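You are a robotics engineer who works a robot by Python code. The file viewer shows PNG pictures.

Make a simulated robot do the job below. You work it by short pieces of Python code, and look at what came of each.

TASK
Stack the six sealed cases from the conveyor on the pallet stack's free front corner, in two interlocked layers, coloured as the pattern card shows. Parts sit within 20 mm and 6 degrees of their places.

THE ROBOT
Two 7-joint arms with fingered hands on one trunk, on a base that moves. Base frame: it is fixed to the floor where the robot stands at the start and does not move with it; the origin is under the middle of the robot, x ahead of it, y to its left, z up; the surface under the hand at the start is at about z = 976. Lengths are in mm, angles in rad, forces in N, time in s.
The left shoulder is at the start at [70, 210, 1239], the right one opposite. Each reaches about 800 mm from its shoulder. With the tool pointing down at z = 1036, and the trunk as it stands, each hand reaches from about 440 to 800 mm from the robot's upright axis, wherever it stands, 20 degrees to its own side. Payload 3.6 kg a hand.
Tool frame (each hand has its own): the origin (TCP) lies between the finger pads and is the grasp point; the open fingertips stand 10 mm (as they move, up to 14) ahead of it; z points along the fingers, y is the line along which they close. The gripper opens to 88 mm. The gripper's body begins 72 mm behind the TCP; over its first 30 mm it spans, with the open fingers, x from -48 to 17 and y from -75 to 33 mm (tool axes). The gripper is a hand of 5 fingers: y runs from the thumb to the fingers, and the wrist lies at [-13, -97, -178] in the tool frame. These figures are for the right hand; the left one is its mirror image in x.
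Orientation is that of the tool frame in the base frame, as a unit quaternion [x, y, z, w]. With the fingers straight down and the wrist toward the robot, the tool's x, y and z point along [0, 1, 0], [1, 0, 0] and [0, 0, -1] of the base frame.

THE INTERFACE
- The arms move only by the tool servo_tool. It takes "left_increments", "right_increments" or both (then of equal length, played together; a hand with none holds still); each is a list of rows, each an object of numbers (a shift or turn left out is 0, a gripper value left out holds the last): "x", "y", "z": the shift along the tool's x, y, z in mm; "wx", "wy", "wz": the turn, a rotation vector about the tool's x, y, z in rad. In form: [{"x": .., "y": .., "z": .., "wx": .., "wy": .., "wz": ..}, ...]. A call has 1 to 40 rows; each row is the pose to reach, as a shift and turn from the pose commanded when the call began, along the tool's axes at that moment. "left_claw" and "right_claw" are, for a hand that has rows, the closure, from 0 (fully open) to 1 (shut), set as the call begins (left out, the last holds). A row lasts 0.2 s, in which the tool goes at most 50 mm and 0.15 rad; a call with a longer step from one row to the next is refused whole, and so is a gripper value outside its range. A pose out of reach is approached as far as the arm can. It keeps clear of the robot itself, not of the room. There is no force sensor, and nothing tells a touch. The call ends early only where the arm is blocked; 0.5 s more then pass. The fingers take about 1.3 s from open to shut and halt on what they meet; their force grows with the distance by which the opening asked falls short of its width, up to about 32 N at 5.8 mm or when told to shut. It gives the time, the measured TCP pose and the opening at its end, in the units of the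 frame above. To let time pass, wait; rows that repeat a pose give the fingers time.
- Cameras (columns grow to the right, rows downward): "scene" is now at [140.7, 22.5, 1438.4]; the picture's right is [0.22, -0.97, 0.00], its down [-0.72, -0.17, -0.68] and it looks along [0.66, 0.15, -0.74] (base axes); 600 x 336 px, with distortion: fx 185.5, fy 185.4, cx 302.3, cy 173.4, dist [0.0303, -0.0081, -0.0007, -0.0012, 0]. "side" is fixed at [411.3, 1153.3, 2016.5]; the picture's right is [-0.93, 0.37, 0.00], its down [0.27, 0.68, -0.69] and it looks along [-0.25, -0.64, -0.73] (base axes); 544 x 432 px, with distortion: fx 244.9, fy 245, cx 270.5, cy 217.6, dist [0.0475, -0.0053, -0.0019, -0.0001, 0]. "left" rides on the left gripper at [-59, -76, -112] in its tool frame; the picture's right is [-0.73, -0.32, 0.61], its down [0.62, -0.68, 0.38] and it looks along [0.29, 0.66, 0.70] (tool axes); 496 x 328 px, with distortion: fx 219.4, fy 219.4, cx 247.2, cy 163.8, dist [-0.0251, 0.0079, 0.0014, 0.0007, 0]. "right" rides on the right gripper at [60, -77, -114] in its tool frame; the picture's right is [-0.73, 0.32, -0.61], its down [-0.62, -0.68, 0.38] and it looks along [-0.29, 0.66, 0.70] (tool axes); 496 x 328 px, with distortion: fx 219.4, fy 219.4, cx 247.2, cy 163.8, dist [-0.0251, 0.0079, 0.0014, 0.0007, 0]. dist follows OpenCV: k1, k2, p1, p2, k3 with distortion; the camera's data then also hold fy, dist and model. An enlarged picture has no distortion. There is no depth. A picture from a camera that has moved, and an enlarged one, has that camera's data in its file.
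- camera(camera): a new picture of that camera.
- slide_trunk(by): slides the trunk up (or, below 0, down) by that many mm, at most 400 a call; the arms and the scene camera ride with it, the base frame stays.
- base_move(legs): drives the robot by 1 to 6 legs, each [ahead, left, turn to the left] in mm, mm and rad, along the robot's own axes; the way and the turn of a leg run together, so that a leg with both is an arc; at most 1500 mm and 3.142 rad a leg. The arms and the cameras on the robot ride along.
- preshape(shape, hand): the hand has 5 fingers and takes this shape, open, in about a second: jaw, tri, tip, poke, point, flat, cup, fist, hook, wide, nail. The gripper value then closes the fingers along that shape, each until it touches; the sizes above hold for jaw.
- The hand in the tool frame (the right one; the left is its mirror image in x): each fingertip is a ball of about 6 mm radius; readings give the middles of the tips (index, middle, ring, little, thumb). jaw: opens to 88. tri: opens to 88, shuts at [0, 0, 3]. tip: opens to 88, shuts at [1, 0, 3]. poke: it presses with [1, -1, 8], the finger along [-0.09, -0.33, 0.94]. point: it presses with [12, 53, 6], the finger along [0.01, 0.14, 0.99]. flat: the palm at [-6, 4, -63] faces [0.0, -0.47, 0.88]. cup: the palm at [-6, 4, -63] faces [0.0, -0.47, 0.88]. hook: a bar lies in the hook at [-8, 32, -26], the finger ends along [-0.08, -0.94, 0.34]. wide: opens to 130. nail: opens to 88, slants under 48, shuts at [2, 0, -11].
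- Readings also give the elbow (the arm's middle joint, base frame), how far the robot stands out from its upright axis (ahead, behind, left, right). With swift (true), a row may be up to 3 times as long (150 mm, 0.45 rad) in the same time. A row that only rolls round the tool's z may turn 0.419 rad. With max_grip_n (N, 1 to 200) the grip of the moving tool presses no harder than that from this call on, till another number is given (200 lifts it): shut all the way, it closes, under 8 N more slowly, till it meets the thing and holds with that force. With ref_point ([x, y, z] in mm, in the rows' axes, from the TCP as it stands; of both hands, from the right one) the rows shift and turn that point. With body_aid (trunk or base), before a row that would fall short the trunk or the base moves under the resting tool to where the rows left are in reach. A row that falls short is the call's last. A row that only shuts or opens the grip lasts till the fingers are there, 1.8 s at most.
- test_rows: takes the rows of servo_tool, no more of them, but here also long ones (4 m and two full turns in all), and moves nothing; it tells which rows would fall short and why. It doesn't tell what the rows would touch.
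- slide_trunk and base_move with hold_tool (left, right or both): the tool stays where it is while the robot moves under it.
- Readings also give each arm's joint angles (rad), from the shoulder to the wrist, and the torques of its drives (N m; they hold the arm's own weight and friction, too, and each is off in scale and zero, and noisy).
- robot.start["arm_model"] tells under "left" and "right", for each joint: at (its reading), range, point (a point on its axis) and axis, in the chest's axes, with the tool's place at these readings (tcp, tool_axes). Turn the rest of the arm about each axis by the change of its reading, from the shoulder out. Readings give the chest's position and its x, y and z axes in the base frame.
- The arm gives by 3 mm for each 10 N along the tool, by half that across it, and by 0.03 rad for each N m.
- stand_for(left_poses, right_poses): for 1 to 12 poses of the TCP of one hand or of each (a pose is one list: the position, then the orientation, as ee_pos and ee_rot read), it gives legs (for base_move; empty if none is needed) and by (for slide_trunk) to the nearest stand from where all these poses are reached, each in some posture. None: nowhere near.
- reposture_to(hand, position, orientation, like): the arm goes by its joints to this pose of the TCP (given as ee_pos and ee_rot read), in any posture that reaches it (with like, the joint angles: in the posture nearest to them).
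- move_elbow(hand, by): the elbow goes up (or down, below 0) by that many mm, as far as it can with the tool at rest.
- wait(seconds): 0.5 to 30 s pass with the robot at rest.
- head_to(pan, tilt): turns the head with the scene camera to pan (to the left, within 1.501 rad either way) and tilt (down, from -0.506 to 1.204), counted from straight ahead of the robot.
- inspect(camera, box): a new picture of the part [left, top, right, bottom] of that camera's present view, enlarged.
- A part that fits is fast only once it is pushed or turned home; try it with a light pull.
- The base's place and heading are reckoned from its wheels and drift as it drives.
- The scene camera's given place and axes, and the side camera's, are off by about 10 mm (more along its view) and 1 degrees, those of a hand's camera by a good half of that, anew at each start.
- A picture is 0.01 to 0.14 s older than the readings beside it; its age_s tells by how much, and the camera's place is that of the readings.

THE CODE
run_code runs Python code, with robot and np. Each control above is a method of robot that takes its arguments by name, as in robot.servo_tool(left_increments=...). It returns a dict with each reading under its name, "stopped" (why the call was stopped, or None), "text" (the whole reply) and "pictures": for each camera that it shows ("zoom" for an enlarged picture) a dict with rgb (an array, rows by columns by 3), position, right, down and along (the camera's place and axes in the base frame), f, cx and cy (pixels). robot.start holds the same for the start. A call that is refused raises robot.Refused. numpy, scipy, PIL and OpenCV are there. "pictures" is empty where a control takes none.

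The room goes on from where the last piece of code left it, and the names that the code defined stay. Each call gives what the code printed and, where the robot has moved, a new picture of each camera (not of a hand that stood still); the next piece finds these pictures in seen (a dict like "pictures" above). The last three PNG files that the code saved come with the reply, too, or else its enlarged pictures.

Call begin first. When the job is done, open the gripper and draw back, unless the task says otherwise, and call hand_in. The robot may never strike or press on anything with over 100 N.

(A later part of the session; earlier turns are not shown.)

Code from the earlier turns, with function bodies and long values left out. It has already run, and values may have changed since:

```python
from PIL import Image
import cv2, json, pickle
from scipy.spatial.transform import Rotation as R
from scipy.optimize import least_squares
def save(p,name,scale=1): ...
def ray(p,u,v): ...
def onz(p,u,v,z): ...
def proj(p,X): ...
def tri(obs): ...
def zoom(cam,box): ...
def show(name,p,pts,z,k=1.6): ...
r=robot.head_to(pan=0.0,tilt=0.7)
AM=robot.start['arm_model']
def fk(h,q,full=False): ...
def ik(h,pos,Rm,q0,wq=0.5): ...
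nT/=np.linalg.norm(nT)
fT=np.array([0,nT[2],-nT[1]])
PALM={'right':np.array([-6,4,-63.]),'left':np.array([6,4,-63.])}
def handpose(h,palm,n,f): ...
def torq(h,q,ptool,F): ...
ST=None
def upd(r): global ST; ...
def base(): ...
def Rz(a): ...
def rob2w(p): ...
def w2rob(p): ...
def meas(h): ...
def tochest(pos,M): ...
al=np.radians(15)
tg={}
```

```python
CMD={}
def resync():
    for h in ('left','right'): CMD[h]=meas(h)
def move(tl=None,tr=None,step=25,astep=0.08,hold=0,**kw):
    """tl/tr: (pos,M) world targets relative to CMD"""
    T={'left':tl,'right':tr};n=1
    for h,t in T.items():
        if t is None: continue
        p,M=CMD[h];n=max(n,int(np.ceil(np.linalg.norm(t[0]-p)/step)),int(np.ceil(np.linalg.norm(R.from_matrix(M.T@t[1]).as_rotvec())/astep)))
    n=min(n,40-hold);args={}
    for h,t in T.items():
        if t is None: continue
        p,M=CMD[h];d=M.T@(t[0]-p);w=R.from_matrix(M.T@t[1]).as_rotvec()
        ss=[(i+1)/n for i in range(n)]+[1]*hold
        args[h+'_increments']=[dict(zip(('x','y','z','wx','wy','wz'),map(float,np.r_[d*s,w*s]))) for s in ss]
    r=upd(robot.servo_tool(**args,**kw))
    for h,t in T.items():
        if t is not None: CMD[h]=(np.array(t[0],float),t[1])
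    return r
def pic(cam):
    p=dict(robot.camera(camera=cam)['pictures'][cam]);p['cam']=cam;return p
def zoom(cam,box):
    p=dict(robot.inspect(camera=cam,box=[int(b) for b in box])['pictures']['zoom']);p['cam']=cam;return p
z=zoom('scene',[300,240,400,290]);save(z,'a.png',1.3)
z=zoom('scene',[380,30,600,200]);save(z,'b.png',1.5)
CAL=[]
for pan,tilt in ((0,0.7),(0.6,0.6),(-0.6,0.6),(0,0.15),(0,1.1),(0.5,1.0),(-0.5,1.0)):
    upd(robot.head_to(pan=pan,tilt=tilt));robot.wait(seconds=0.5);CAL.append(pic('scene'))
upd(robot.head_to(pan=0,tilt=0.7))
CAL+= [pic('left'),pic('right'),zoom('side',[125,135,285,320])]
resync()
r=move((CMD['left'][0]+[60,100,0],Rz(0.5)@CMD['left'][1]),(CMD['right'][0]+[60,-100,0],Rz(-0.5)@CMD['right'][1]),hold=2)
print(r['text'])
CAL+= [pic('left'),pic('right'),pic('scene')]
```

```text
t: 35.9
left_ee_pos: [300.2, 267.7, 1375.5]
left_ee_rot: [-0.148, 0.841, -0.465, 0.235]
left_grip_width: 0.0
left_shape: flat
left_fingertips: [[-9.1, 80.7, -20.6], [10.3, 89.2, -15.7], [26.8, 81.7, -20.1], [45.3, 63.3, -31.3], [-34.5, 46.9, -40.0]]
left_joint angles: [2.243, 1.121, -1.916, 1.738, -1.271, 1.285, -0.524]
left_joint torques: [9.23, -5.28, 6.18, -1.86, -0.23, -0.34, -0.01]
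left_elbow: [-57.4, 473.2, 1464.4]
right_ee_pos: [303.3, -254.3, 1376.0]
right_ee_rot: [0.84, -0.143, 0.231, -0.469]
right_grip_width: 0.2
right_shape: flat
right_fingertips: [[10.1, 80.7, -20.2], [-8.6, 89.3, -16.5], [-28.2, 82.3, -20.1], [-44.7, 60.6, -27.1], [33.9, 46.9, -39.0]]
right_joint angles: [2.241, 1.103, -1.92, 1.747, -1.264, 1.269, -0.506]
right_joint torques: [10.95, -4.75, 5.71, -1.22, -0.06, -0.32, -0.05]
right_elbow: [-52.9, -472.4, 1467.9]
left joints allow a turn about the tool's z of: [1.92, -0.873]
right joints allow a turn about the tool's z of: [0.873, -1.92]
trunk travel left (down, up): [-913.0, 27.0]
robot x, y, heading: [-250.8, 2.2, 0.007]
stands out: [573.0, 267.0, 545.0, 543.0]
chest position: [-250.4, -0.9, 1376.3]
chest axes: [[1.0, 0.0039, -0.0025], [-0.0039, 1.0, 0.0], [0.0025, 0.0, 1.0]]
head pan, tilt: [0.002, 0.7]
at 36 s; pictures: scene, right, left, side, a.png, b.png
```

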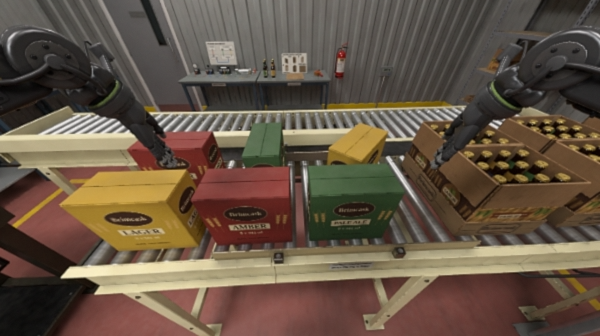

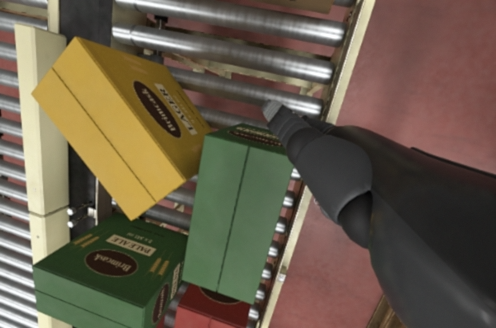

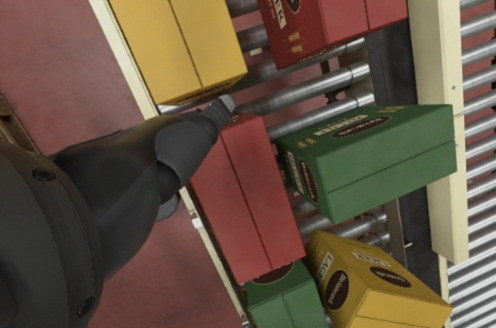

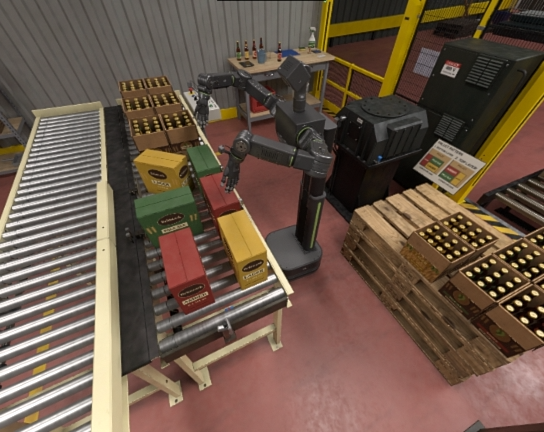

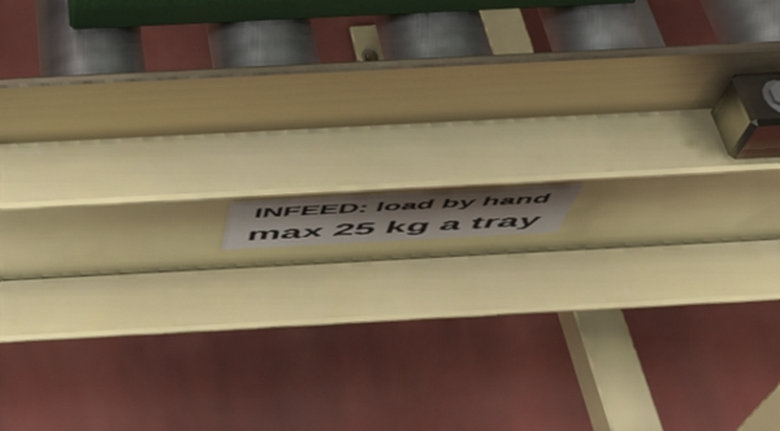

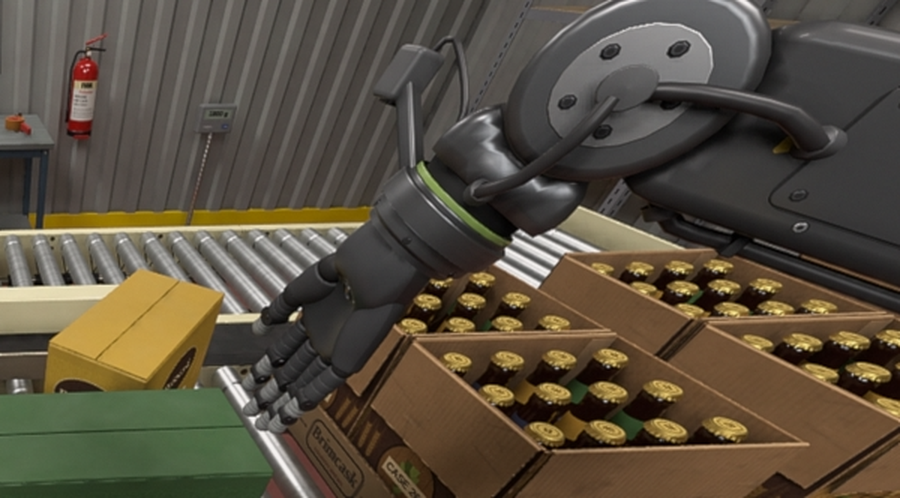

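```python
from scipy.ndimage import map_coordinates, gaussian_filter
from PIL import ImageDraw
OFF={c:np.zeros(6) for c in ('scene','left','right','side')}
def corr(p,off=None):
    off=OFF[p['cam']] if off is None else off
    C=np.stack([p['right'],p['down'],p['along']],1).astype(float)
    u,_,vt=np.linalg.svd(C);C=u@vt
    q=dict(p);q['position']=np.array(p['position'])+C@off[:3];C=C@R.from_rotvec(off[3:]/1000).as_matrix()
    q['right'],q['down'],q['along']=C.T;return q
DIM=np.array([264.,132.,234.])
def corners(b,dim=None):
    # b: x,y,yaw,ztop
    L,W,H=DIM if dim is None else dim
    c=np.array([[L/2,W/2,0],[-L/2,W/2,0],[-L/2,-W/2,0],[L/2,-W/2,0]]);c=np.r_[c,c-[0,0,H]]
    return c@Rz(b[2]).T+[b[0],b[1],b[3]]
EDG=[(0,1),(1,2),(2,3),(3,0),(0,4),(1,5),(2,6),(3,7),(4,5),(5,6),(6,7),(7,4)]
def occluded(o,X,b,shr=1.5):
    Rb=Rz(b[2]);c=np.array([b[0],b[1],b[3]-DIM[2]/2]);oo=(o-c)@Rb;d=(X-o)@Rb;hs=DIM/2-shr
    with np.errstate(divide='ignore',invalid='ignore'):
        t1=(-hs-oo)/d;t2=(hs-oo)/d
    tn=np.minimum(t1,t2).max(1);tf=np.maximum(t1,t2).min(1)
    return (tn<tf)&(tn<1)&(tf>0)
def iscol(c,col):
    r_,g_,b_=c[...,0],c[...,1],c[...,2]
    if col=='A': return (r_>1.75*g_)&(r_>1.75*b_)&(r_>35)
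    if col=='P': return (g_>1.15*r_)&(g_>1.12*b_)&(g_>22)
    if col=='L': return (r_>2.0*b_)&(g_>1.6*b_)&(g_>0.6*r_)&(r_>50)
def findedges(p,B,names,rad,edges=range(8),n=14):
    pc=corr(p);im=p.setdefault('_f',np.stack([gaussian_filter(p['rgb'][...,i].astype(float),0.6) for i in range(3)],-1));Hh,Ww=im.shape[:2];out=[]
    for nm in names:
        C=corners(B[nm]);cen=proj(pc,C.mean(0))[0]
        for e in edges:
            i,j=EDG[e];t=np.linspace(0.1,0.9,n if e not in(4,5,6,7) else n//2);X=C[i]+t[:,None]*(C[j]-C[i])
            dep=(X-pc['position'])@pc['along'];dv=X-pc['position']
            vis=dep>0.4*np.linalg.norm(dv,axis=1)
            for k2 in B: vis&=~occluded(pc['position'],X,B[k2],1.5 if k2==nm else -4)
            uv=proj(pc,X);tv=proj(pc,X+(C[j]-C[i])*0.01)-uv;tv/=np.linalg.norm(tv,axis=1)[:,None];nv=np.stack([-tv[:,1],tv[:,0]],1)
            s=np.arange(-rad-2,rad+2.01,0.25)
            for a in np.where(vis)[0]:
                pts=uv[a]+s[:,None]*nv[a]
                if pts.min()<2 or pts[:,0].max()>Ww-3 or pts[:,1].max()>Hh-3: continue
                pr=np.mean([np.stack([map_coordinates(im[...,c],[pts[:,1]+dd*tv[a,1],pts[:,0]+dd*tv[a,0]],order=1) for c in range(3)],1) for dd in(-1,0,1)],0)
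                g=np.linalg.norm(pr[12:-4]-pr[4:-12],axis=1);ss=s[8:-8]
                ok=iscol(pr[16:],nm[0])|iscol(pr[:-16],nm[0]);g2=g*ok*(1-0.4*(ss/rad)**2)
                m=np.argmax(g2)
                if g2[m]<14 or m==0 or m==len(g)-1: continue
                lo,hi=max(0,m-3),min(len(g),m+4);w=np.clip(g[lo:hi]-0.7*g[m],0,None);sm=(w*ss[lo:hi]).sum()/w.sum()
                out.append((nm,i,j,t[a],*(uv[a]+sm*nv[a]),*nv[a]))
    return out
def pack(ob):
    d={}
    for nm in set(o[0] for o in ob): d[nm]=np.array([o[1:] for o in ob if o[0]==nm])
    return d
def edgeres(pc,d,B,dim=None):
    rs=[]
    for nm in sorted(d):
        a=d[nm];C=corners(B[nm],dim);Ci=C[a[:,0].astype(int)];Cj=C[a[:,1].astype(int)];X=Ci+a[:,2:3]*(Cj-Ci)
        rs.append(((proj(pc,X)-a[:,3:5])*a[:,5:7]).sum(1))
    return np.concatenate(rs) if rs else np.zeros(0)
def overlay(p,B,name=None,scale=2,extra=None):
    pc=corr(p);im=Image.fromarray(p['rgb']);im=im.resize((int(im.width*scale),int(im.height*scale)),Image.LANCZOS);dr=ImageDraw.Draw(im)
    for nm in B:
        C=corners(B[nm])
        for i,j in EDG:
            X=C[i]+np.linspace(0,1,25)[:,None]*(C[j]-C[i]);dv=X-pc['position'];vis=dv@pc['along']>0.35*np.linalg.norm(dv,axis=1)
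            for k2 in B: vis&=~occluded(pc['position'],X,B[k2])
            for u,v in (proj(pc,X)[vis]+0.5)*scale: dr.ellipse([u-1,v-1,u+1,v+1],fill=(0,255,255))
    if extra is not None:
        X=np.array(extra);dv=X-pc['position'];X=X[dv@pc['along']>0.35*np.linalg.norm(dv,axis=1)]
        if len(X):
            for u,v in (proj(pc,X)+0.5)*scale: dr.ellipse([u-1.5,v-1.5,u+1.5,v+1.5],fill=(255,0,255))
    if name: im.save(name)
    return im
B={'L1':[290,495,np.radians(93.3),1210],'A1':[304,173,np.radians(92.8),1210],'P1':[319,-156,np.radians(93.2),1210],
   'A2':[545,512,np.radians(92.8),1210],'P2':[572,155,np.radians(4),1210],'L2':[553,-236,np.radians(-38),1210]}
B={k:np.array(v,float) for k,v in B.items()}
names=list(B)
for rad in (7,5,4,3,2,2):
    D=[pack(findedges(p,B,names,rad*(1.5 if p['cam']=='side' else 1))) for p in CAL]
    cams=list(OFF)
    x0=np.r_[np.concatenate([OFF[c] for c in cams]),np.concatenate([B[n][:3]*[1,1,100] for n in names]),DIM[:2],B['L1'][3]]
    def un(x):
        O={c:x[6*i:6*i+6] for i,c in enumerate(cams)};Bb={n:np.r_[x[24+3*i:27+3*i]/[1,1,100],x[-1]] for i,n in enumerate(names)}
        return O,Bb,np.r_[x[-3:-1],DIM[2]]
    def res(x):
        O,Bb,dm=un(x)
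        pri=np.concatenate([O[c]/(np.array([8,8,12,15,15,15])*(0.6 if c in('left','right') else 1)) for c in cams])
        return np.r_[np.concatenate([edgeres(corr(p,O[p['cam']]),d,Bb,dm) for p,d in zip(CAL,D)]),pri*0.8]
    s=least_squares(res,x0,loss='cauchy',f_scale=max(0.5,rad/4),max_nfev=15)
    OFF,B,DIM=un(s.x);print(rad,len(s.fun),np.median(np.abs(s.fun)),DIM,s.x[-1])
print(OFF);print({k:np.r_[v[:2],np.degrees(v[2])] for k,v in B.items()})
print([round(float(np.median(np.abs(edgeres(corr(p),d,B)))),2) for p,d in zip(CAL,D)])
overlay(CAL[0],B,'a.png');overlay(CAL[10],B,'b.png');overlay(CAL[9],B,'c.png')
```

```text
7 3626 0.3677736507994982 [261.   131.21 234.  ] 1207.5681762298016
5 3812 0.3043665361499477 [259.69 130.34 234.  ] 1209.1970947282007
4 3817 0.2805904351871449 [259.12 130.02 234.  ] 1209.7885154964144
3 3743 0.24954967712103726 [258.13 129.48 234.  ] 1210.6980496715908
2 3704 0.22020234336929823 [257.58 129.22 234.  ] 1211.1878220423043
2 3701 0.2187237568148637 [257.46 129.16 234.  ] 1211.3189669688095
{'scene': array([  1.21,  -8.79,  17.93,  -4.57, -11.94,  -6.29]), 'left': array([  4.09,  -1.28, -14.17,   1.71,   0.65,   3.99]), 'right': array([-12.69,   3.66,  -2.03, -10.07,  -4.67,  -7.77]), 'side': array([ 1.9 ,  4.48, -9.21, -3.95, -6.49, -0.34])}
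{'L1': array([292.64, 494.46,  93.8 ]), 'A1': array([313.25, 175.29,  93.83]), 'P1': array([ 334.04, -141.67,   93.75]), 'A2': array([545.32, 511.04,  93.64]), 'P2': array([573.32, 164.08,   3.68]), 'L2': array([ 562.97, -215.22,  -37.21])}
[0.23, 0.2, 0.21, 0.2, 0.19, 0.17, 0.2, 0.29, 0.25, 0.22, 0.27, 0.45, 0.23]
at 36 s; pictures: a.png, b.png, c.png
```

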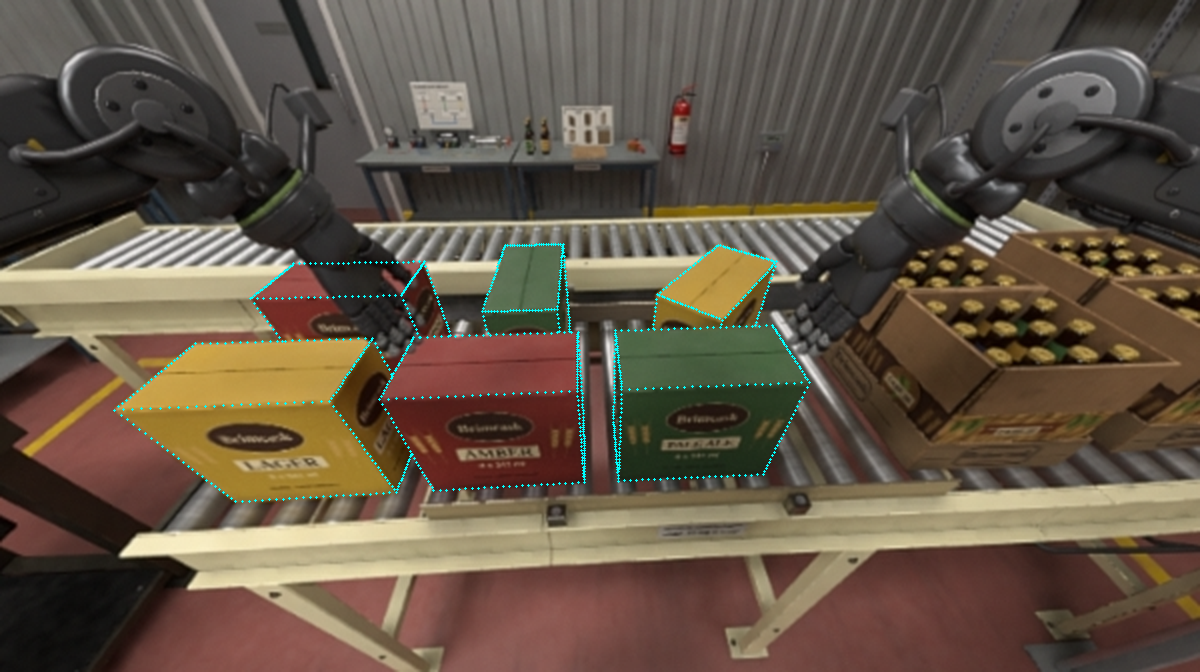

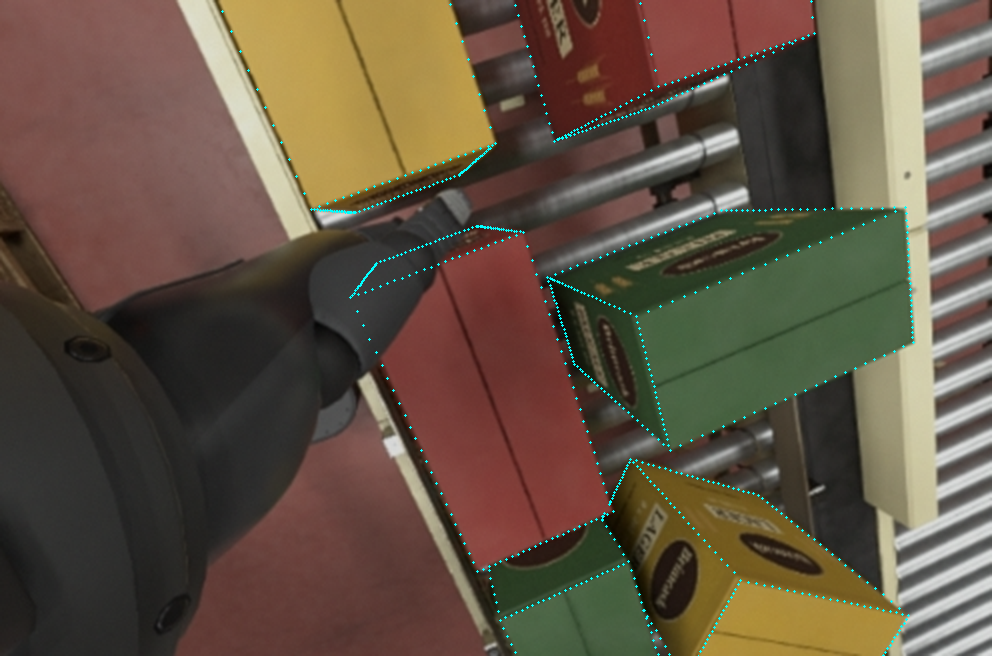

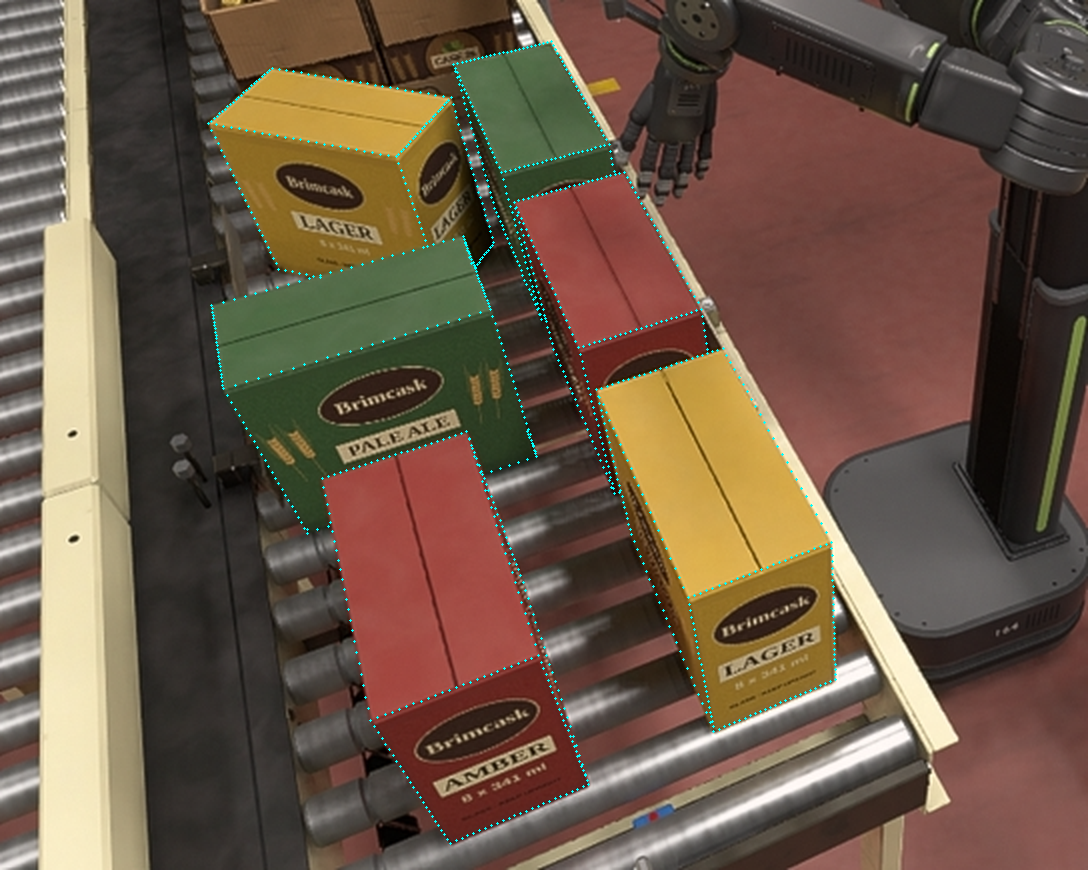

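```python
def tips(h):
    p,M=meas(h);return np.array(ST[h+'_fingertips'])@M.T+p
def palm(h,cmd=False):
    p,M=CMD[h] if cmd else meas(h);return p+M@PALM[h]
def zoomat(cam,X,half):
    p=corr(pic(cam));u,v=proj(p,X)[0];Hh,Ww=p['rgb'].shape[:2];hw=half;hh=half*Hh/Ww
    u=np.clip(u,hw,Ww-hw);v=np.clip(v,hh,Hh-hh)
    return zoom(cam,[u-hw,v-hh,u+hw,v+hh])
ex=np.r_[tips('left'),tips('right'),[palm('left'),palm('right')]]
zl=zoomat('scene',palm('left'),70);zr=zoomat('scene',palm('right'),70);zs=zoomat('side',(palm('left')+palm('right'))/2,70)
overlay(zl,{},'a.png',1.6,ex);overlay(zr,{},'b.png',1.6,ex);overlay(zs,{},'c.png',1.6,ex)
print(proj(corr(CAL[10]),tips('left')[4]),proj(corr(CAL[11]),tips('right')[4]),proj(CAL[10],tips('left')[4]),proj(CAL[11],tips('right')[4]))
```

```text
[[220.28 107.61]] [[288.01  95.15]] [[224.37  99.37]] [[267.35 101.93]]
at 36 s; pictures: a.png, b.png, c.png
```

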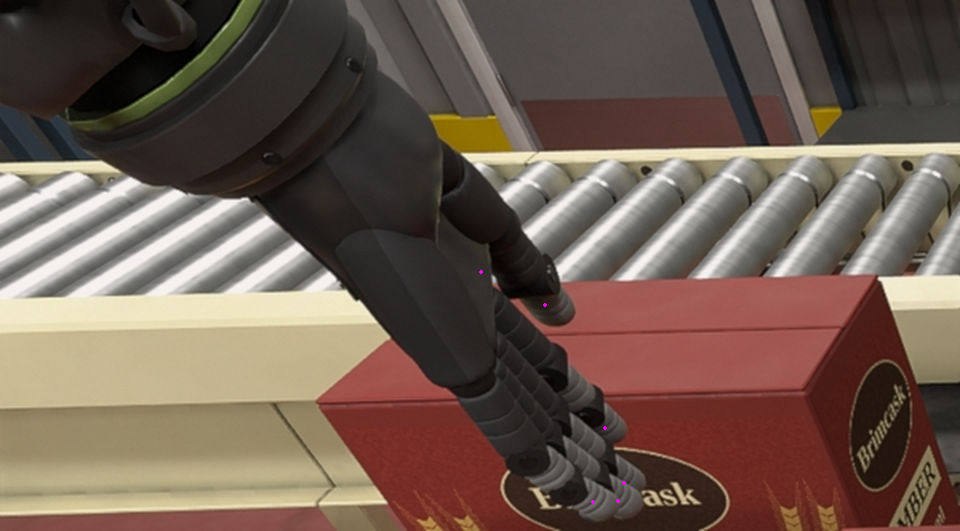

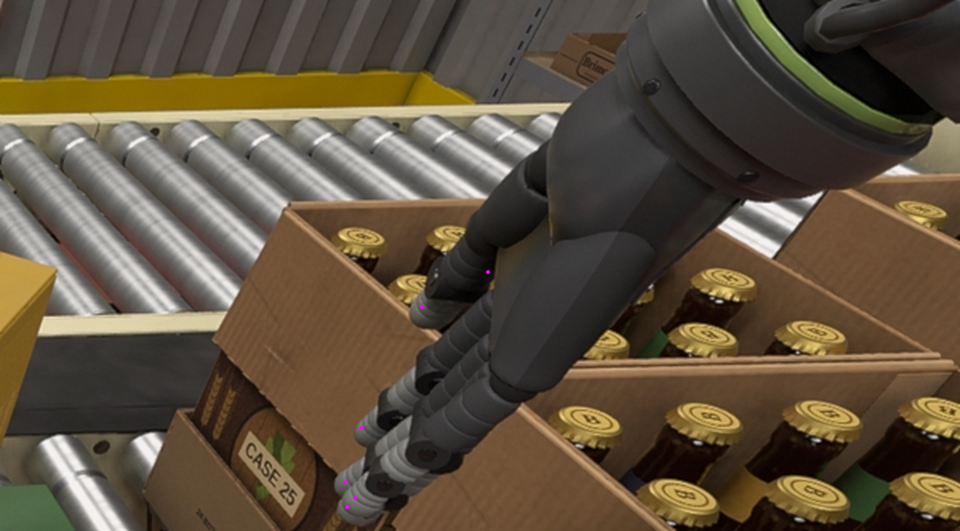

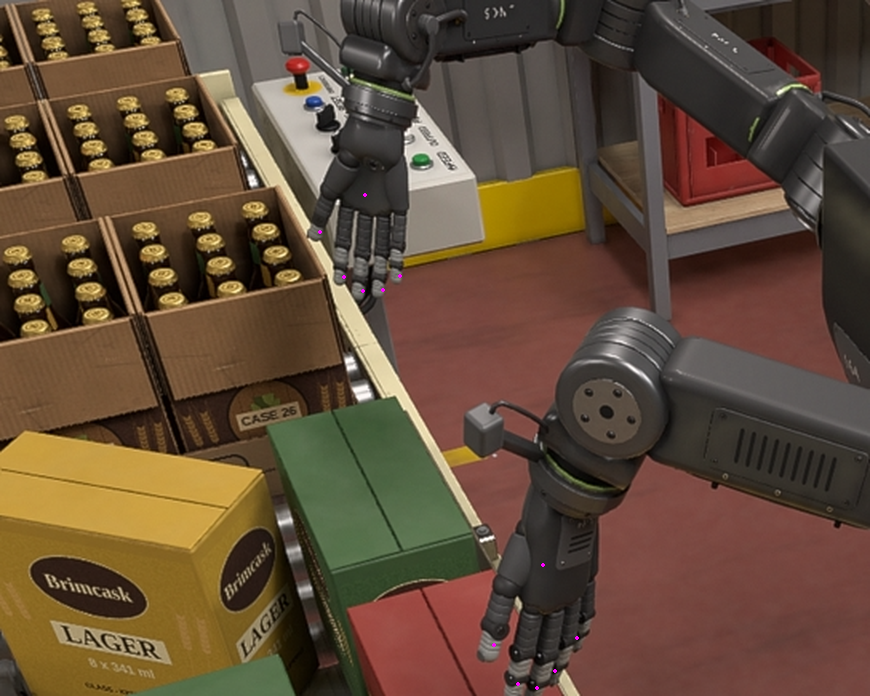

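```python
tl,tr=tips('left'),tips('right')
PT=[(zl,tl[4],(552/1.6,303/1.6)),(zl,tl[0],(608/1.6,424/1.6)),(zl,tl[3],(594/1.6,503/1.6)),(zr,tr[4],(428/1.6,311/1.6)),(zr,tr[0],(370/1.6,429/1.6)),(zr,tr[3],(359/1.6,508/1.6)),
    (CAL[10],tl[4],(227,104)),(CAL[11],tr[4],(272,109)),(zs,tr[4],(317/1.6,232/1.6)),(zs,tr[1],(361/1.6,291/1.6)),(zs,tl[4],(488/1.6,651/1.6))]
for rad in (3,3,2,2):
    D=[pack(findedges(p,B,names,rad*(1.5 if p['cam']=='side' else 1))) for p in CAL]
    x0=np.r_[np.concatenate([OFF[c] for c in cams]),np.concatenate([B[n][:3]*[1,1,100] for n in names]),DIM[:2],B['L1'][3]]
    def res2(x):
        O,Bb,dm=un(x)
        return np.r_[res(x),np.concatenate([(proj(corr(p,O[p['cam']]),X)[0]-uv)*1.0 for p,X,uv in PT])]
    ne=len(res(x0))-24
    def loss(z):
        rho=np.empty((3,len(z)));rho[0]=np.log1p(z);rho[1]=1/(1+z);rho[2]=-1/(1+z)**2
        rho[0,ne:]=z[ne:];rho[1,ne:]=1;rho[2,ne:]=0;return rho
    s=least_squares(res2,x0,loss=loss,f_scale=0.6,max_nfev=20)
    OFF,B,DIM=un(s.x);print(rad,len(s.fun),np.median(np.abs(s.fun)),DIM,s.x[-1])
print(OFF,s.fun[-22:]);print({k:np.r_[v[:2],np.degrees(v[2])] for k,v in B.items()})
print([round(float(np.median(np.abs(edgeres(corr(p),d,B)))),2) for p,d in zip(CAL,D)])
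def rectify(p,O,U,V,ur,vr,res=4,grid=20):
    us=np.arange(ur[0],ur[1],1/res);vs=np.arange(vr[0],vr[1],1/res);uu,vv=np.meshgrid(us,vs)
    X=np.array(O)+uu.reshape(-1,1)*np.array(U)+vv.reshape(-1,1)*np.array(V);uv=proj(corr(p),X).astype(np.float32)
    im=Image.fromarray(cv2.remap(p['rgb'],uv[:,0].reshape(uu.shape),uv[:,1].reshape(uu.shape),cv2.INTER_CUBIC));dr=ImageDraw.Draw(im,'RGBA')
    if grid:
        for u in np.arange(np.ceil(ur[0]/grid)*grid,ur[1],grid): dr.line([(u-ur[0])*res,0,(u-ur[0])*res,im.height],fill=(0,255,255,170 if u==0 else 60));dr.text(((u-ur[0])*res+2,2),str(int(u)),fill=(255,255,255))
        for v in np.arange(np.ceil(vr[0]/grid)*grid,vr[1],grid): dr.line([0,(v-vr[0])*res,im.width,(v-vr[0])*res],fill=(0,255,255,170 if v==0 else 60));dr.text((2,(v-vr[0])*res+2),str(int(v)),fill=(255,255,255))
    return im
p_,M_=meas('right');zr2=zoomat('scene',palm('right')+[0,0,30],130)
rectify(zr2,palm('right')+M_@[-7,0,0],-M_@nT,M_@fT,(-60,120),(-170,120),3).save('a.png')
zs2=zoomat('side',palm('right')+[0,0,30],45)
rectify(zs2,palm('right'),-M_[:,0],M_@fT,(-110,90),(-170,120),3).save('b.png')
```

```text
3 3754 0.2610159855329651 [256.22 128.22 234.  ] 1213.9289682151787
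3 3765 0.2586465937235182 [256.32 128.29 234.  ] 1213.688612261502
2 3735 0.24939614617858338 [256.29 128.31 234.  ] 1213.6412590651132
2 3725 0.24770192669221414 [256.29 128.33 234.  ] 1213.5919186937185
{'scene': array([  0.19,  -9.8 ,  17.66,  -5.51, -13.07,  -8.24]), 'left': array([  0.22,   0.7 , -13.9 ,   3.83,   5.52,   2.98]), 'right': array([ -3.69,  -4.66, -13.11, -22.34,  -1.05, -10.7 ]), 'side': array([ 6.18, -0.5 , -4.46, -5.49, -8.67, -1.92])} [-1.36  0.69  1.14  2.07  2.6  -1.03 -1.09 -1.1  -2.7   0.87  0.02 -4.66 -2.27  1.13 -0.22 -0.22  0.47 -0.31 -0.38  0.03  0.78 -1.7 ]
{'L1': array([289.27, 493.28,  93.94]), 'A1': array([310.61, 175.82,  94.  ]), 'P1': array([ 332.21, -139.  ,   93.92]), 'A2': array([540.91, 510.07,  93.77]), 'P2': array([569.74, 165.08,   3.74]), 'L2': array([ 560.18, -212.07,  -37.06])}
[0.24, 0.26, 0.25, 0.28, 0.23, 0.21, 0.23, 0.26, 0.32, 0.23, 0.29, 0.61, 0.25]
at 36 s; pictures: a.png, b.png
```

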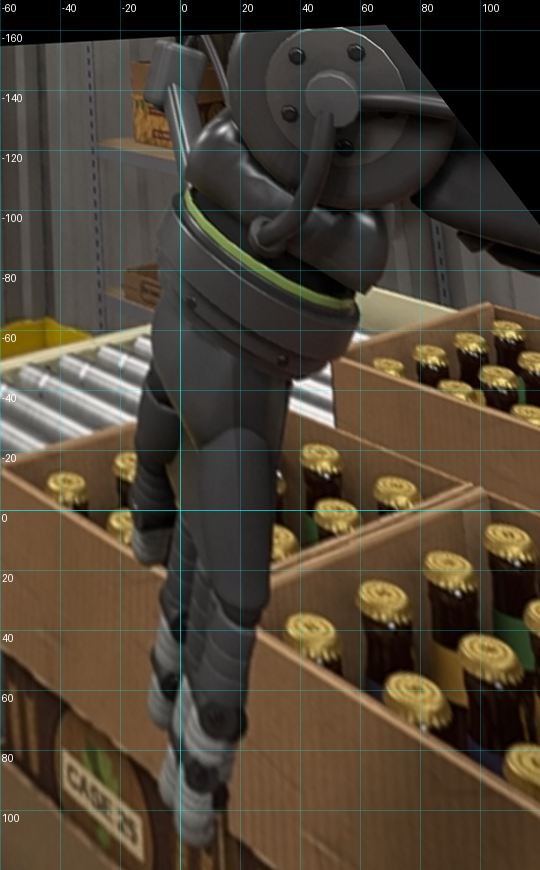

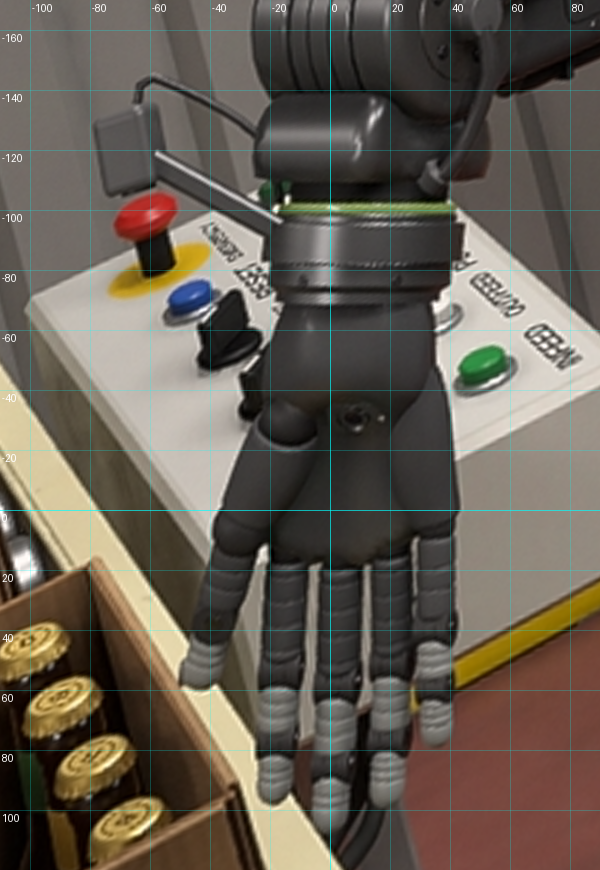

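```python
DIM=np.array([256.3,128.3,237.])
def wrap(a): return (a+np.pi)%(2*np.pi)-np.pi
def drive(legs):
    loc={h:(meas(h)[1].T@(CMD[h][0]-meas(h)[0]),meas(h)[1].T@CMD[h][1]) for h in CMD}
    upd(robot.base_move(legs=[[float(x) for x in l] for l in legs]))
    for h in CMD: p,M=meas(h);CMD[h]=(p+M@loc[h][0],M@loc[h][1])
    b=base();print('base',b[:2],round(np.degrees(b[2]),2))
def trunk(by):
    loc={h:(meas(h)[1].T@(CMD[h][0]-meas(h)[0]),meas(h)[1].T@CMD[h][1]) for h in CMD}
    upd(robot.slide_trunk(by=float(by)))
    for h in CMD: p,M=meas(h);CMD[h]=(p+M@loc[h][0],M@loc[h][1])
def goto(x,y,th,turnfirst=False):
    b=base();dth=wrap(th-b[2]);legs=[]
    if turnfirst:
        d=Rz(-th)@[x-b[0],y-b[1],0]
        if abs(dth)>0.004: legs.append([0,0,dth])
        if np.linalg.norm(d)>2: legs.append([d[0],d[1],0])
    else:
        d=Rz(-b[2])@[x-b[0],y-b[1],0]
        if np.linalg.norm(d)>2: legs.append([d[0],d[1],0])
        if abs(dth)>0.004: legs.append([0,0,dth])
    if legs: drive(legs)
def grip(b,gap,dz=0,al=10,dx=-8,depth=35,half=None,toe=0):
    """b: x,y,yaw(of the axis from the right hand to the left),ztop ; gap: (left,right) clearance of the contact plane"""
    u=Rz(b[2])@[1,0,0];fw=Rz(b[2]-np.pi/2)@[1,0,0];a=np.radians(al);half=DIM[0]/2 if half is None else half;out=[]
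    gap=np.broadcast_to(gap,2);toe=np.broadcast_to(toe,2)
    for (h,s),g,to in zip((('left',1),('right',-1)),gap,toe):
        P=np.array([b[0],b[1],b[3]-depth+dz])+fw*dx+s*u*(half+8+g)
        n=-s*u;f=fw*np.sin(a)+np.array([0,0,-np.cos(a)]);t=np.radians(to)
        out.append(handpose(h,P,n*np.cos(t)-f*np.sin(t),f*np.cos(t)+n*np.sin(t)))
    return out
def fitboxes(pics,B,names,rads=(6,4,3,2),freez=False,edges=range(8),verbose=True):
    B={k:v.copy() for k,v in B.items()};nb=4 if freez else 3;sc=np.array([1,1,100,1.])[:nb]
    for rad in rads:
        D=[pack(findedges(p,B,names,rad*p.get('rs',1),edges)) for p in pics];pcs=[corr(p) for p in pics]
        x0=np.concatenate([B[n][:nb]*sc for n in names])
        def mk(x):
            Bb=dict(B)
            for i,n in enumerate(names): Bb[n]=np.r_[x[nb*i:nb*i+nb]/sc,B[n][nb:]]
            return Bb
        s=least_squares(lambda x:np.r_[np.concatenate([edgeres(pc,d,mk(x)) for pc,d in zip(pcs,D)]),(x-x0)*0.01],x0,loss='cauchy',f_scale=max(0.5,rad/4),max_nfev=20)
        B=mk(s.x)
    if verbose:
        print('fit n',len(s.fun),'med',round(float(np.median(np.abs(s.fun))),2),{n:np.r_[B[n][:2],np.degrees(B[n][2]),B[n][3]] for n in names})
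    return B
def standfor(b,X=480,Y=0,dth=0):
    th=b[2]-np.pi/2+dth;p=np.array([b[0],b[1],0])-Rz(th)@[X,Y,0];return p[0],p[1],th
resync()
b0=base();c=rob2w([480,0,0])
move(*grip([c[0],c[1],b0[2]+np.pi/2,1213],(12,10),dz=185),hold=1)
goto(*standfor(B['L1']))
resync()
ps=[pic('scene'),pic('left'),pic('right')]
B=fitboxes(ps[:1],B,['L1','A1','A2','P2','P1'])
fitboxes(ps[1:2],B,['L1']);fitboxes(ps[2:],B,['L1'])
overlay(ps[0],B,'a.png')
print(ST['text'])
```

```text
base [-194.9  458. ] 4.53
fit n 289 med 0.18 {'L1': array([ 289.37,  497.26,   94.44, 1213.59]), 'A1': array([ 314.03,  179.94,   94.07, 1213.59]), 'A2': array([ 539.69,  516.19,   94.6 , 1213.59]), 'P2': array([ 571.44,  171.43,    5.24, 1213.59]), 'P1': array([ 337.83, -137.98,   95.09, 1213.59])}
fit n 57 med 0.29 {'L1': array([ 290.53,  496.95,   94.43, 1213.59])}
fit n 26 med 0.25 {'L1': array([ 283.71,  501.22,   94.56, 1213.59])}
t: 41.7
left_ee_pos: [286.8, 592.7, 1338.7]
left_ee_rot: [0.009, 0.854, -0.511, 0.097]
left_grip_width: 0.0
left_shape: flat
left_fingertips: [[-9.1, 80.7, -20.6], [10.3, 89.2, -15.7], [26.8, 81.7, -20.1], [45.3, 63.3, -31.3], [-34.5, 46.9, -40.0]]
left_joint angles: [2.122, 0.902, -1.847, 1.923, -1.094, 1.152, -0.641]
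left_joint torques: [9.96, -4.14, 5.91, -2.24, -0.15, -0.33, 0.01]
left_elbow: [29.3, 908.9, 1478.9]
right_ee_pos: [298.6, 412.2, 1337.3]
right_ee_rot: [0.854, 0.078, 0.054, -0.511]
right_grip_width: 0.2
right_shape: flat
right_fingertips: [[10.1, 80.7, -20.2], [-8.6, 89.3, -16.5], [-28.2, 82.3, -20.1], [-45.2, 61.4, -27.2], [33.9, 46.9, -39.0]]
right_joint angles: [2.126, 0.873, -1.854, 1.922, -1.094, 1.143, -0.627]
right_joint torques: [11.6, -2.39, 5.33, -1.48, 0.02, -0.19, -0.04]
right_elbow: [101.0, 51.7, 1485.8]
trunk travel left (down, up): [-914.0, 26.0]
robot x, y, heading: [-194.9, 458.0, 0.079]
stands out: [536.0, 267.0, 508.0, 494.0]
chest position: [-187.5, 460.0, 1377.3]
chest axes: [[0.997, 0.0769, -0.0029], [-0.0769, 0.997, -0.0024], [0.0027, 0.0026, 1.0]]
head pan, tilt: [0.002, 0.7]
at 42 s; pictures: scene, right, left, side, a.png
```

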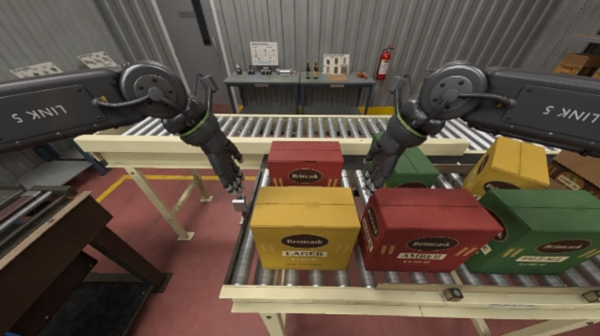

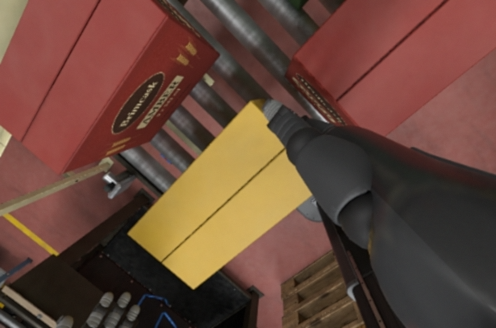

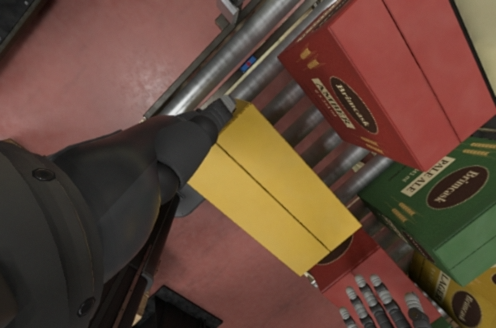

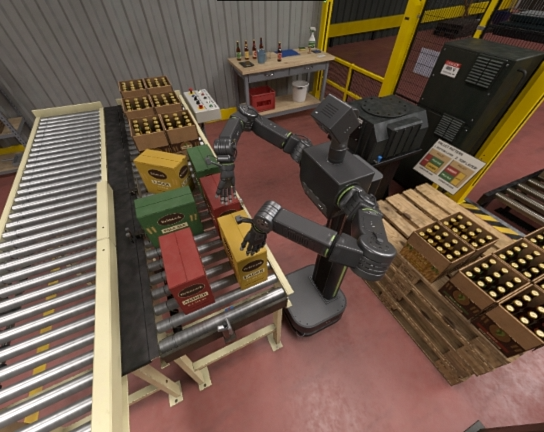

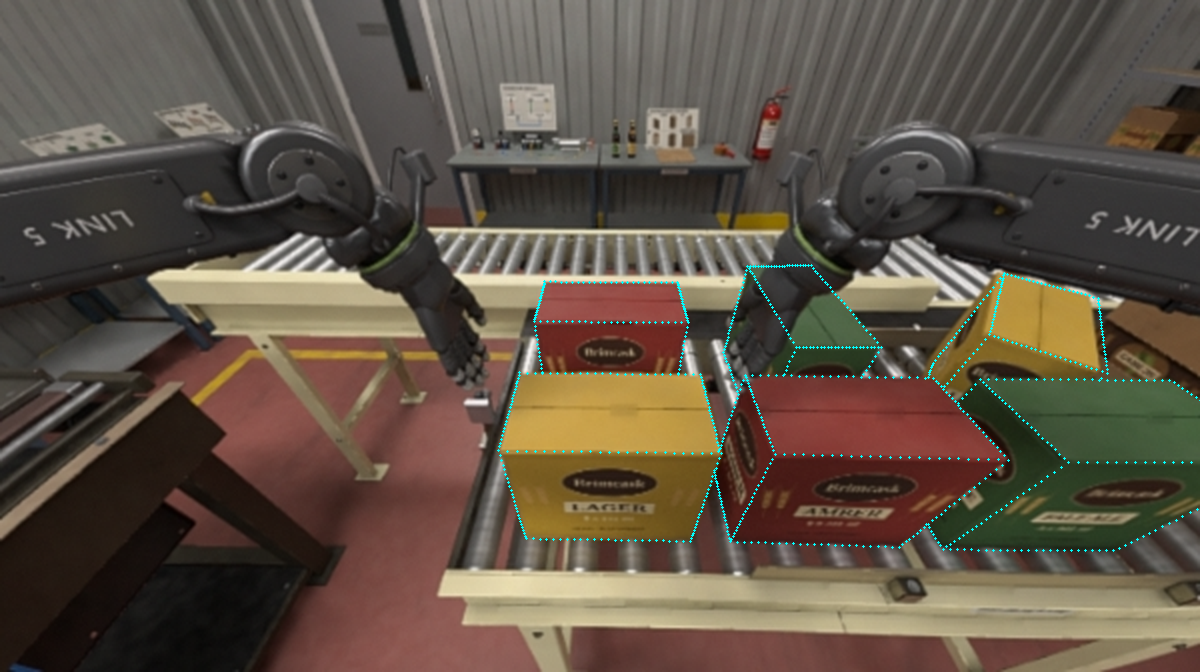

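```python
b=B['L1'].copy()
move(*grip(b,(12,9),dz=140),hold=1)
move(*grip(b,(12,9),dz=60),step=15,hold=1)
def dev():
    s=''
    for h in ('left','right'):
        p,M=meas(h);pc,Mc=CMD[h];n=Mc@nT;f=Mc@fT
        d=palm(h)-palm(h,True);w=R.from_matrix(M@Mc.T).as_rotvec()
        s+=f"{h[0]}: palm out {-(d@n):.1f} dz {d[2]:.1f} dx {d@Mc[:,0]:.1f} rot(x,f,n) {np.array([w@Mc[:,0],w@f,w@n]).round(3).tolist()} tq {ST[h+'_joint torques']}\n"
    print(s,'gap',round(float(np.linalg.norm(palm('left')-palm('right'))),1),'z',palm('left')[2].round(1),palm('right')[2].round(1))
dev()
save(zoomat('scene',palm('right')-[0,0,40],70),'a.png',1.4)
save(zoomat('side',palm('right')-[0,0,40],60),'b.png',1.4)
```

```text
l: palm out -2.3 dz -0.0 dx 1.3 rot(x,f,n) [-0.002, 0.004, -0.001] tq [10.13, -1.81, 5.95, -1.47, -0.15, -0.33, -0.06]
r: palm out 4.8 dz 0.0 dx 0.6 rot(x,f,n) [0.005, 0.003, -0.001] tq [11.64, -2.09, 5.39, -0.76, 0.06, -0.29, -0.01]
 gap 295.8 z 1238.6 1238.6
at 46 s; pictures: scene, right, left, side, a.png, b.png
```

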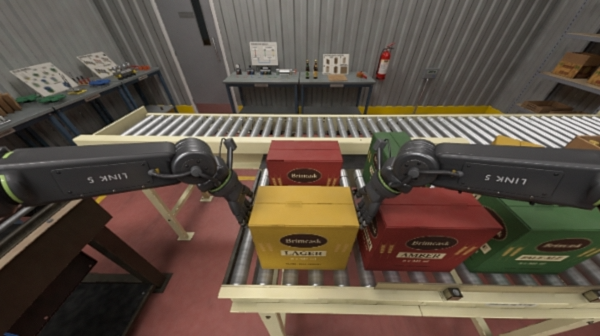

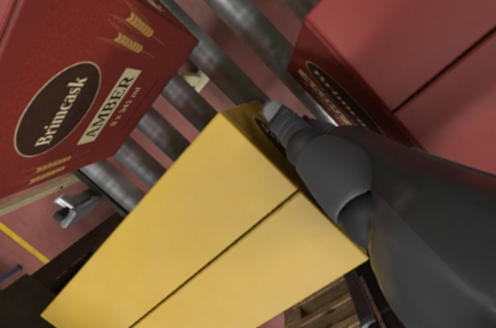

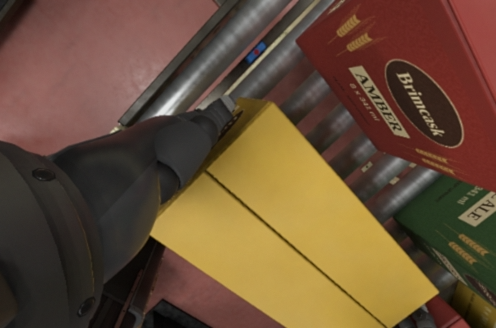

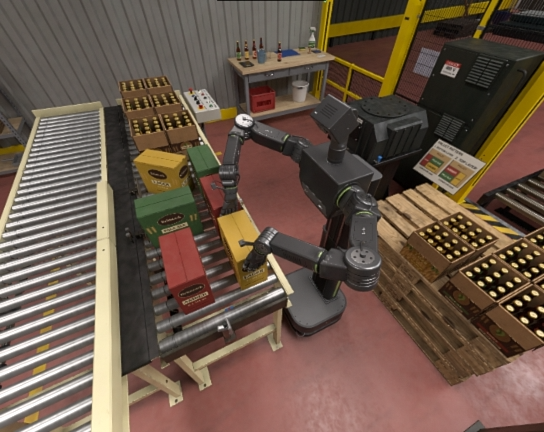

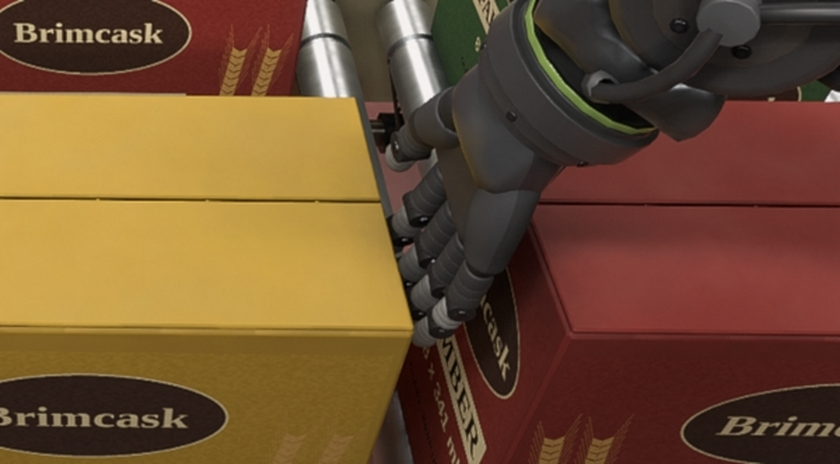

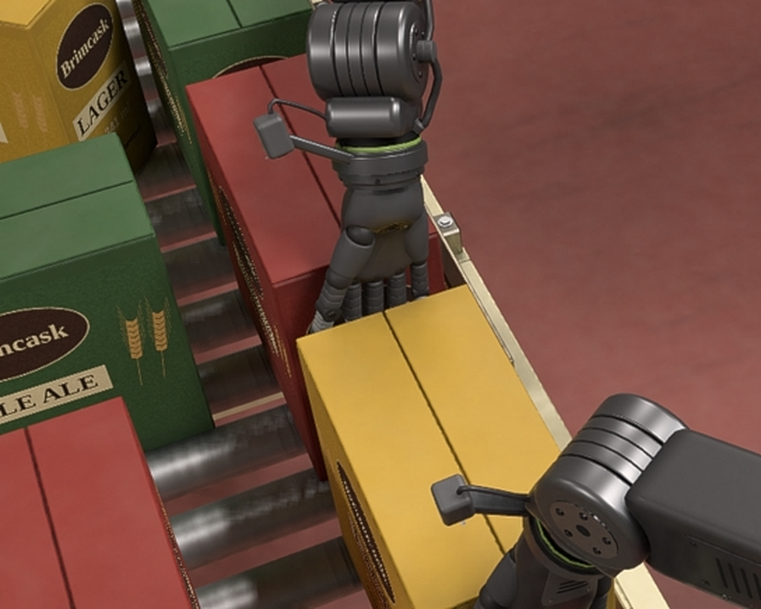

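```python
print(ST['robot x, y, heading'],ST['chest position'],ST['chest axes'])
upd(robot.wait(seconds=0.5));dev()
ps=[pic('scene'),zoomat('scene',B['L1'][[0,1,3]]-[0,0,80],110)];ps[1]['rs']=2
B=fitboxes(ps,B,['L1','A1'],rads=(3,2,2))
b=B['L1'].copy()
resync()
move(*grip(b,(10,8),dz=0),step=12,hold=2);dev()
print(ST['robot x, y, heading'],ST['chest position'])
save(zoomat('scene',palm('right')+[0,0,20],60),'a.png',1.4)
save(zoomat('scene',palm('left')+[0,0,20],60),'b.png',1.4)
```

```text
[-194.9, 457.8, 0.079] [-188.2, 459.0, 1374.9] [[0.9971, 0.0761, -0.0028], [-0.0761, 0.9971, 0.0], [0.0028, 0.0002, 1.0]]
l: palm out -2.3 dz 0.0 dx 1.3 rot(x,f,n) [-0.003, 0.004, -0.001] tq [10.94, -1.9, 5.78, -0.92, -0.17, -0.25, 0.07]
r: palm out 4.8 dz -0.1 dx 0.7 rot(x,f,n) [0.005, 0.003, -0.001] tq [11.45, -1.77, 5.78, -0.1, 0.0, -0.26, 0.05]
 gap 295.8 z 1238.6 1238.5
fit n 203 med 0.27 {'L1': array([ 289.51,  496.16,   94.5 , 1213.59]), 'A1': array([ 314.12,  178.7 ,   94.6 , 1213.59])}
l: palm out 0.8 dz 0.1 dx -1.4 rot(x,f,n) [0.005, -0.004, -0.002] tq [11.29, -1.85, 5.81, -0.5, -0.14, -0.29, 0.02]
r: palm out 0.3 dz 0.8 dx -0.2 rot(x,f,n) [-0.004, -0.0, 0.001] tq [11.95, -2.41, 5.97, -0.08, 0.09, -0.26, -0.03]
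 gap 291.4 z 1178.7 1179.4
[-194.9, 457.8, 0.079] [-187.8, 457.2, 1378.8]
at 48 s; pictures: scene, right, left, side, a.png, b.png
```

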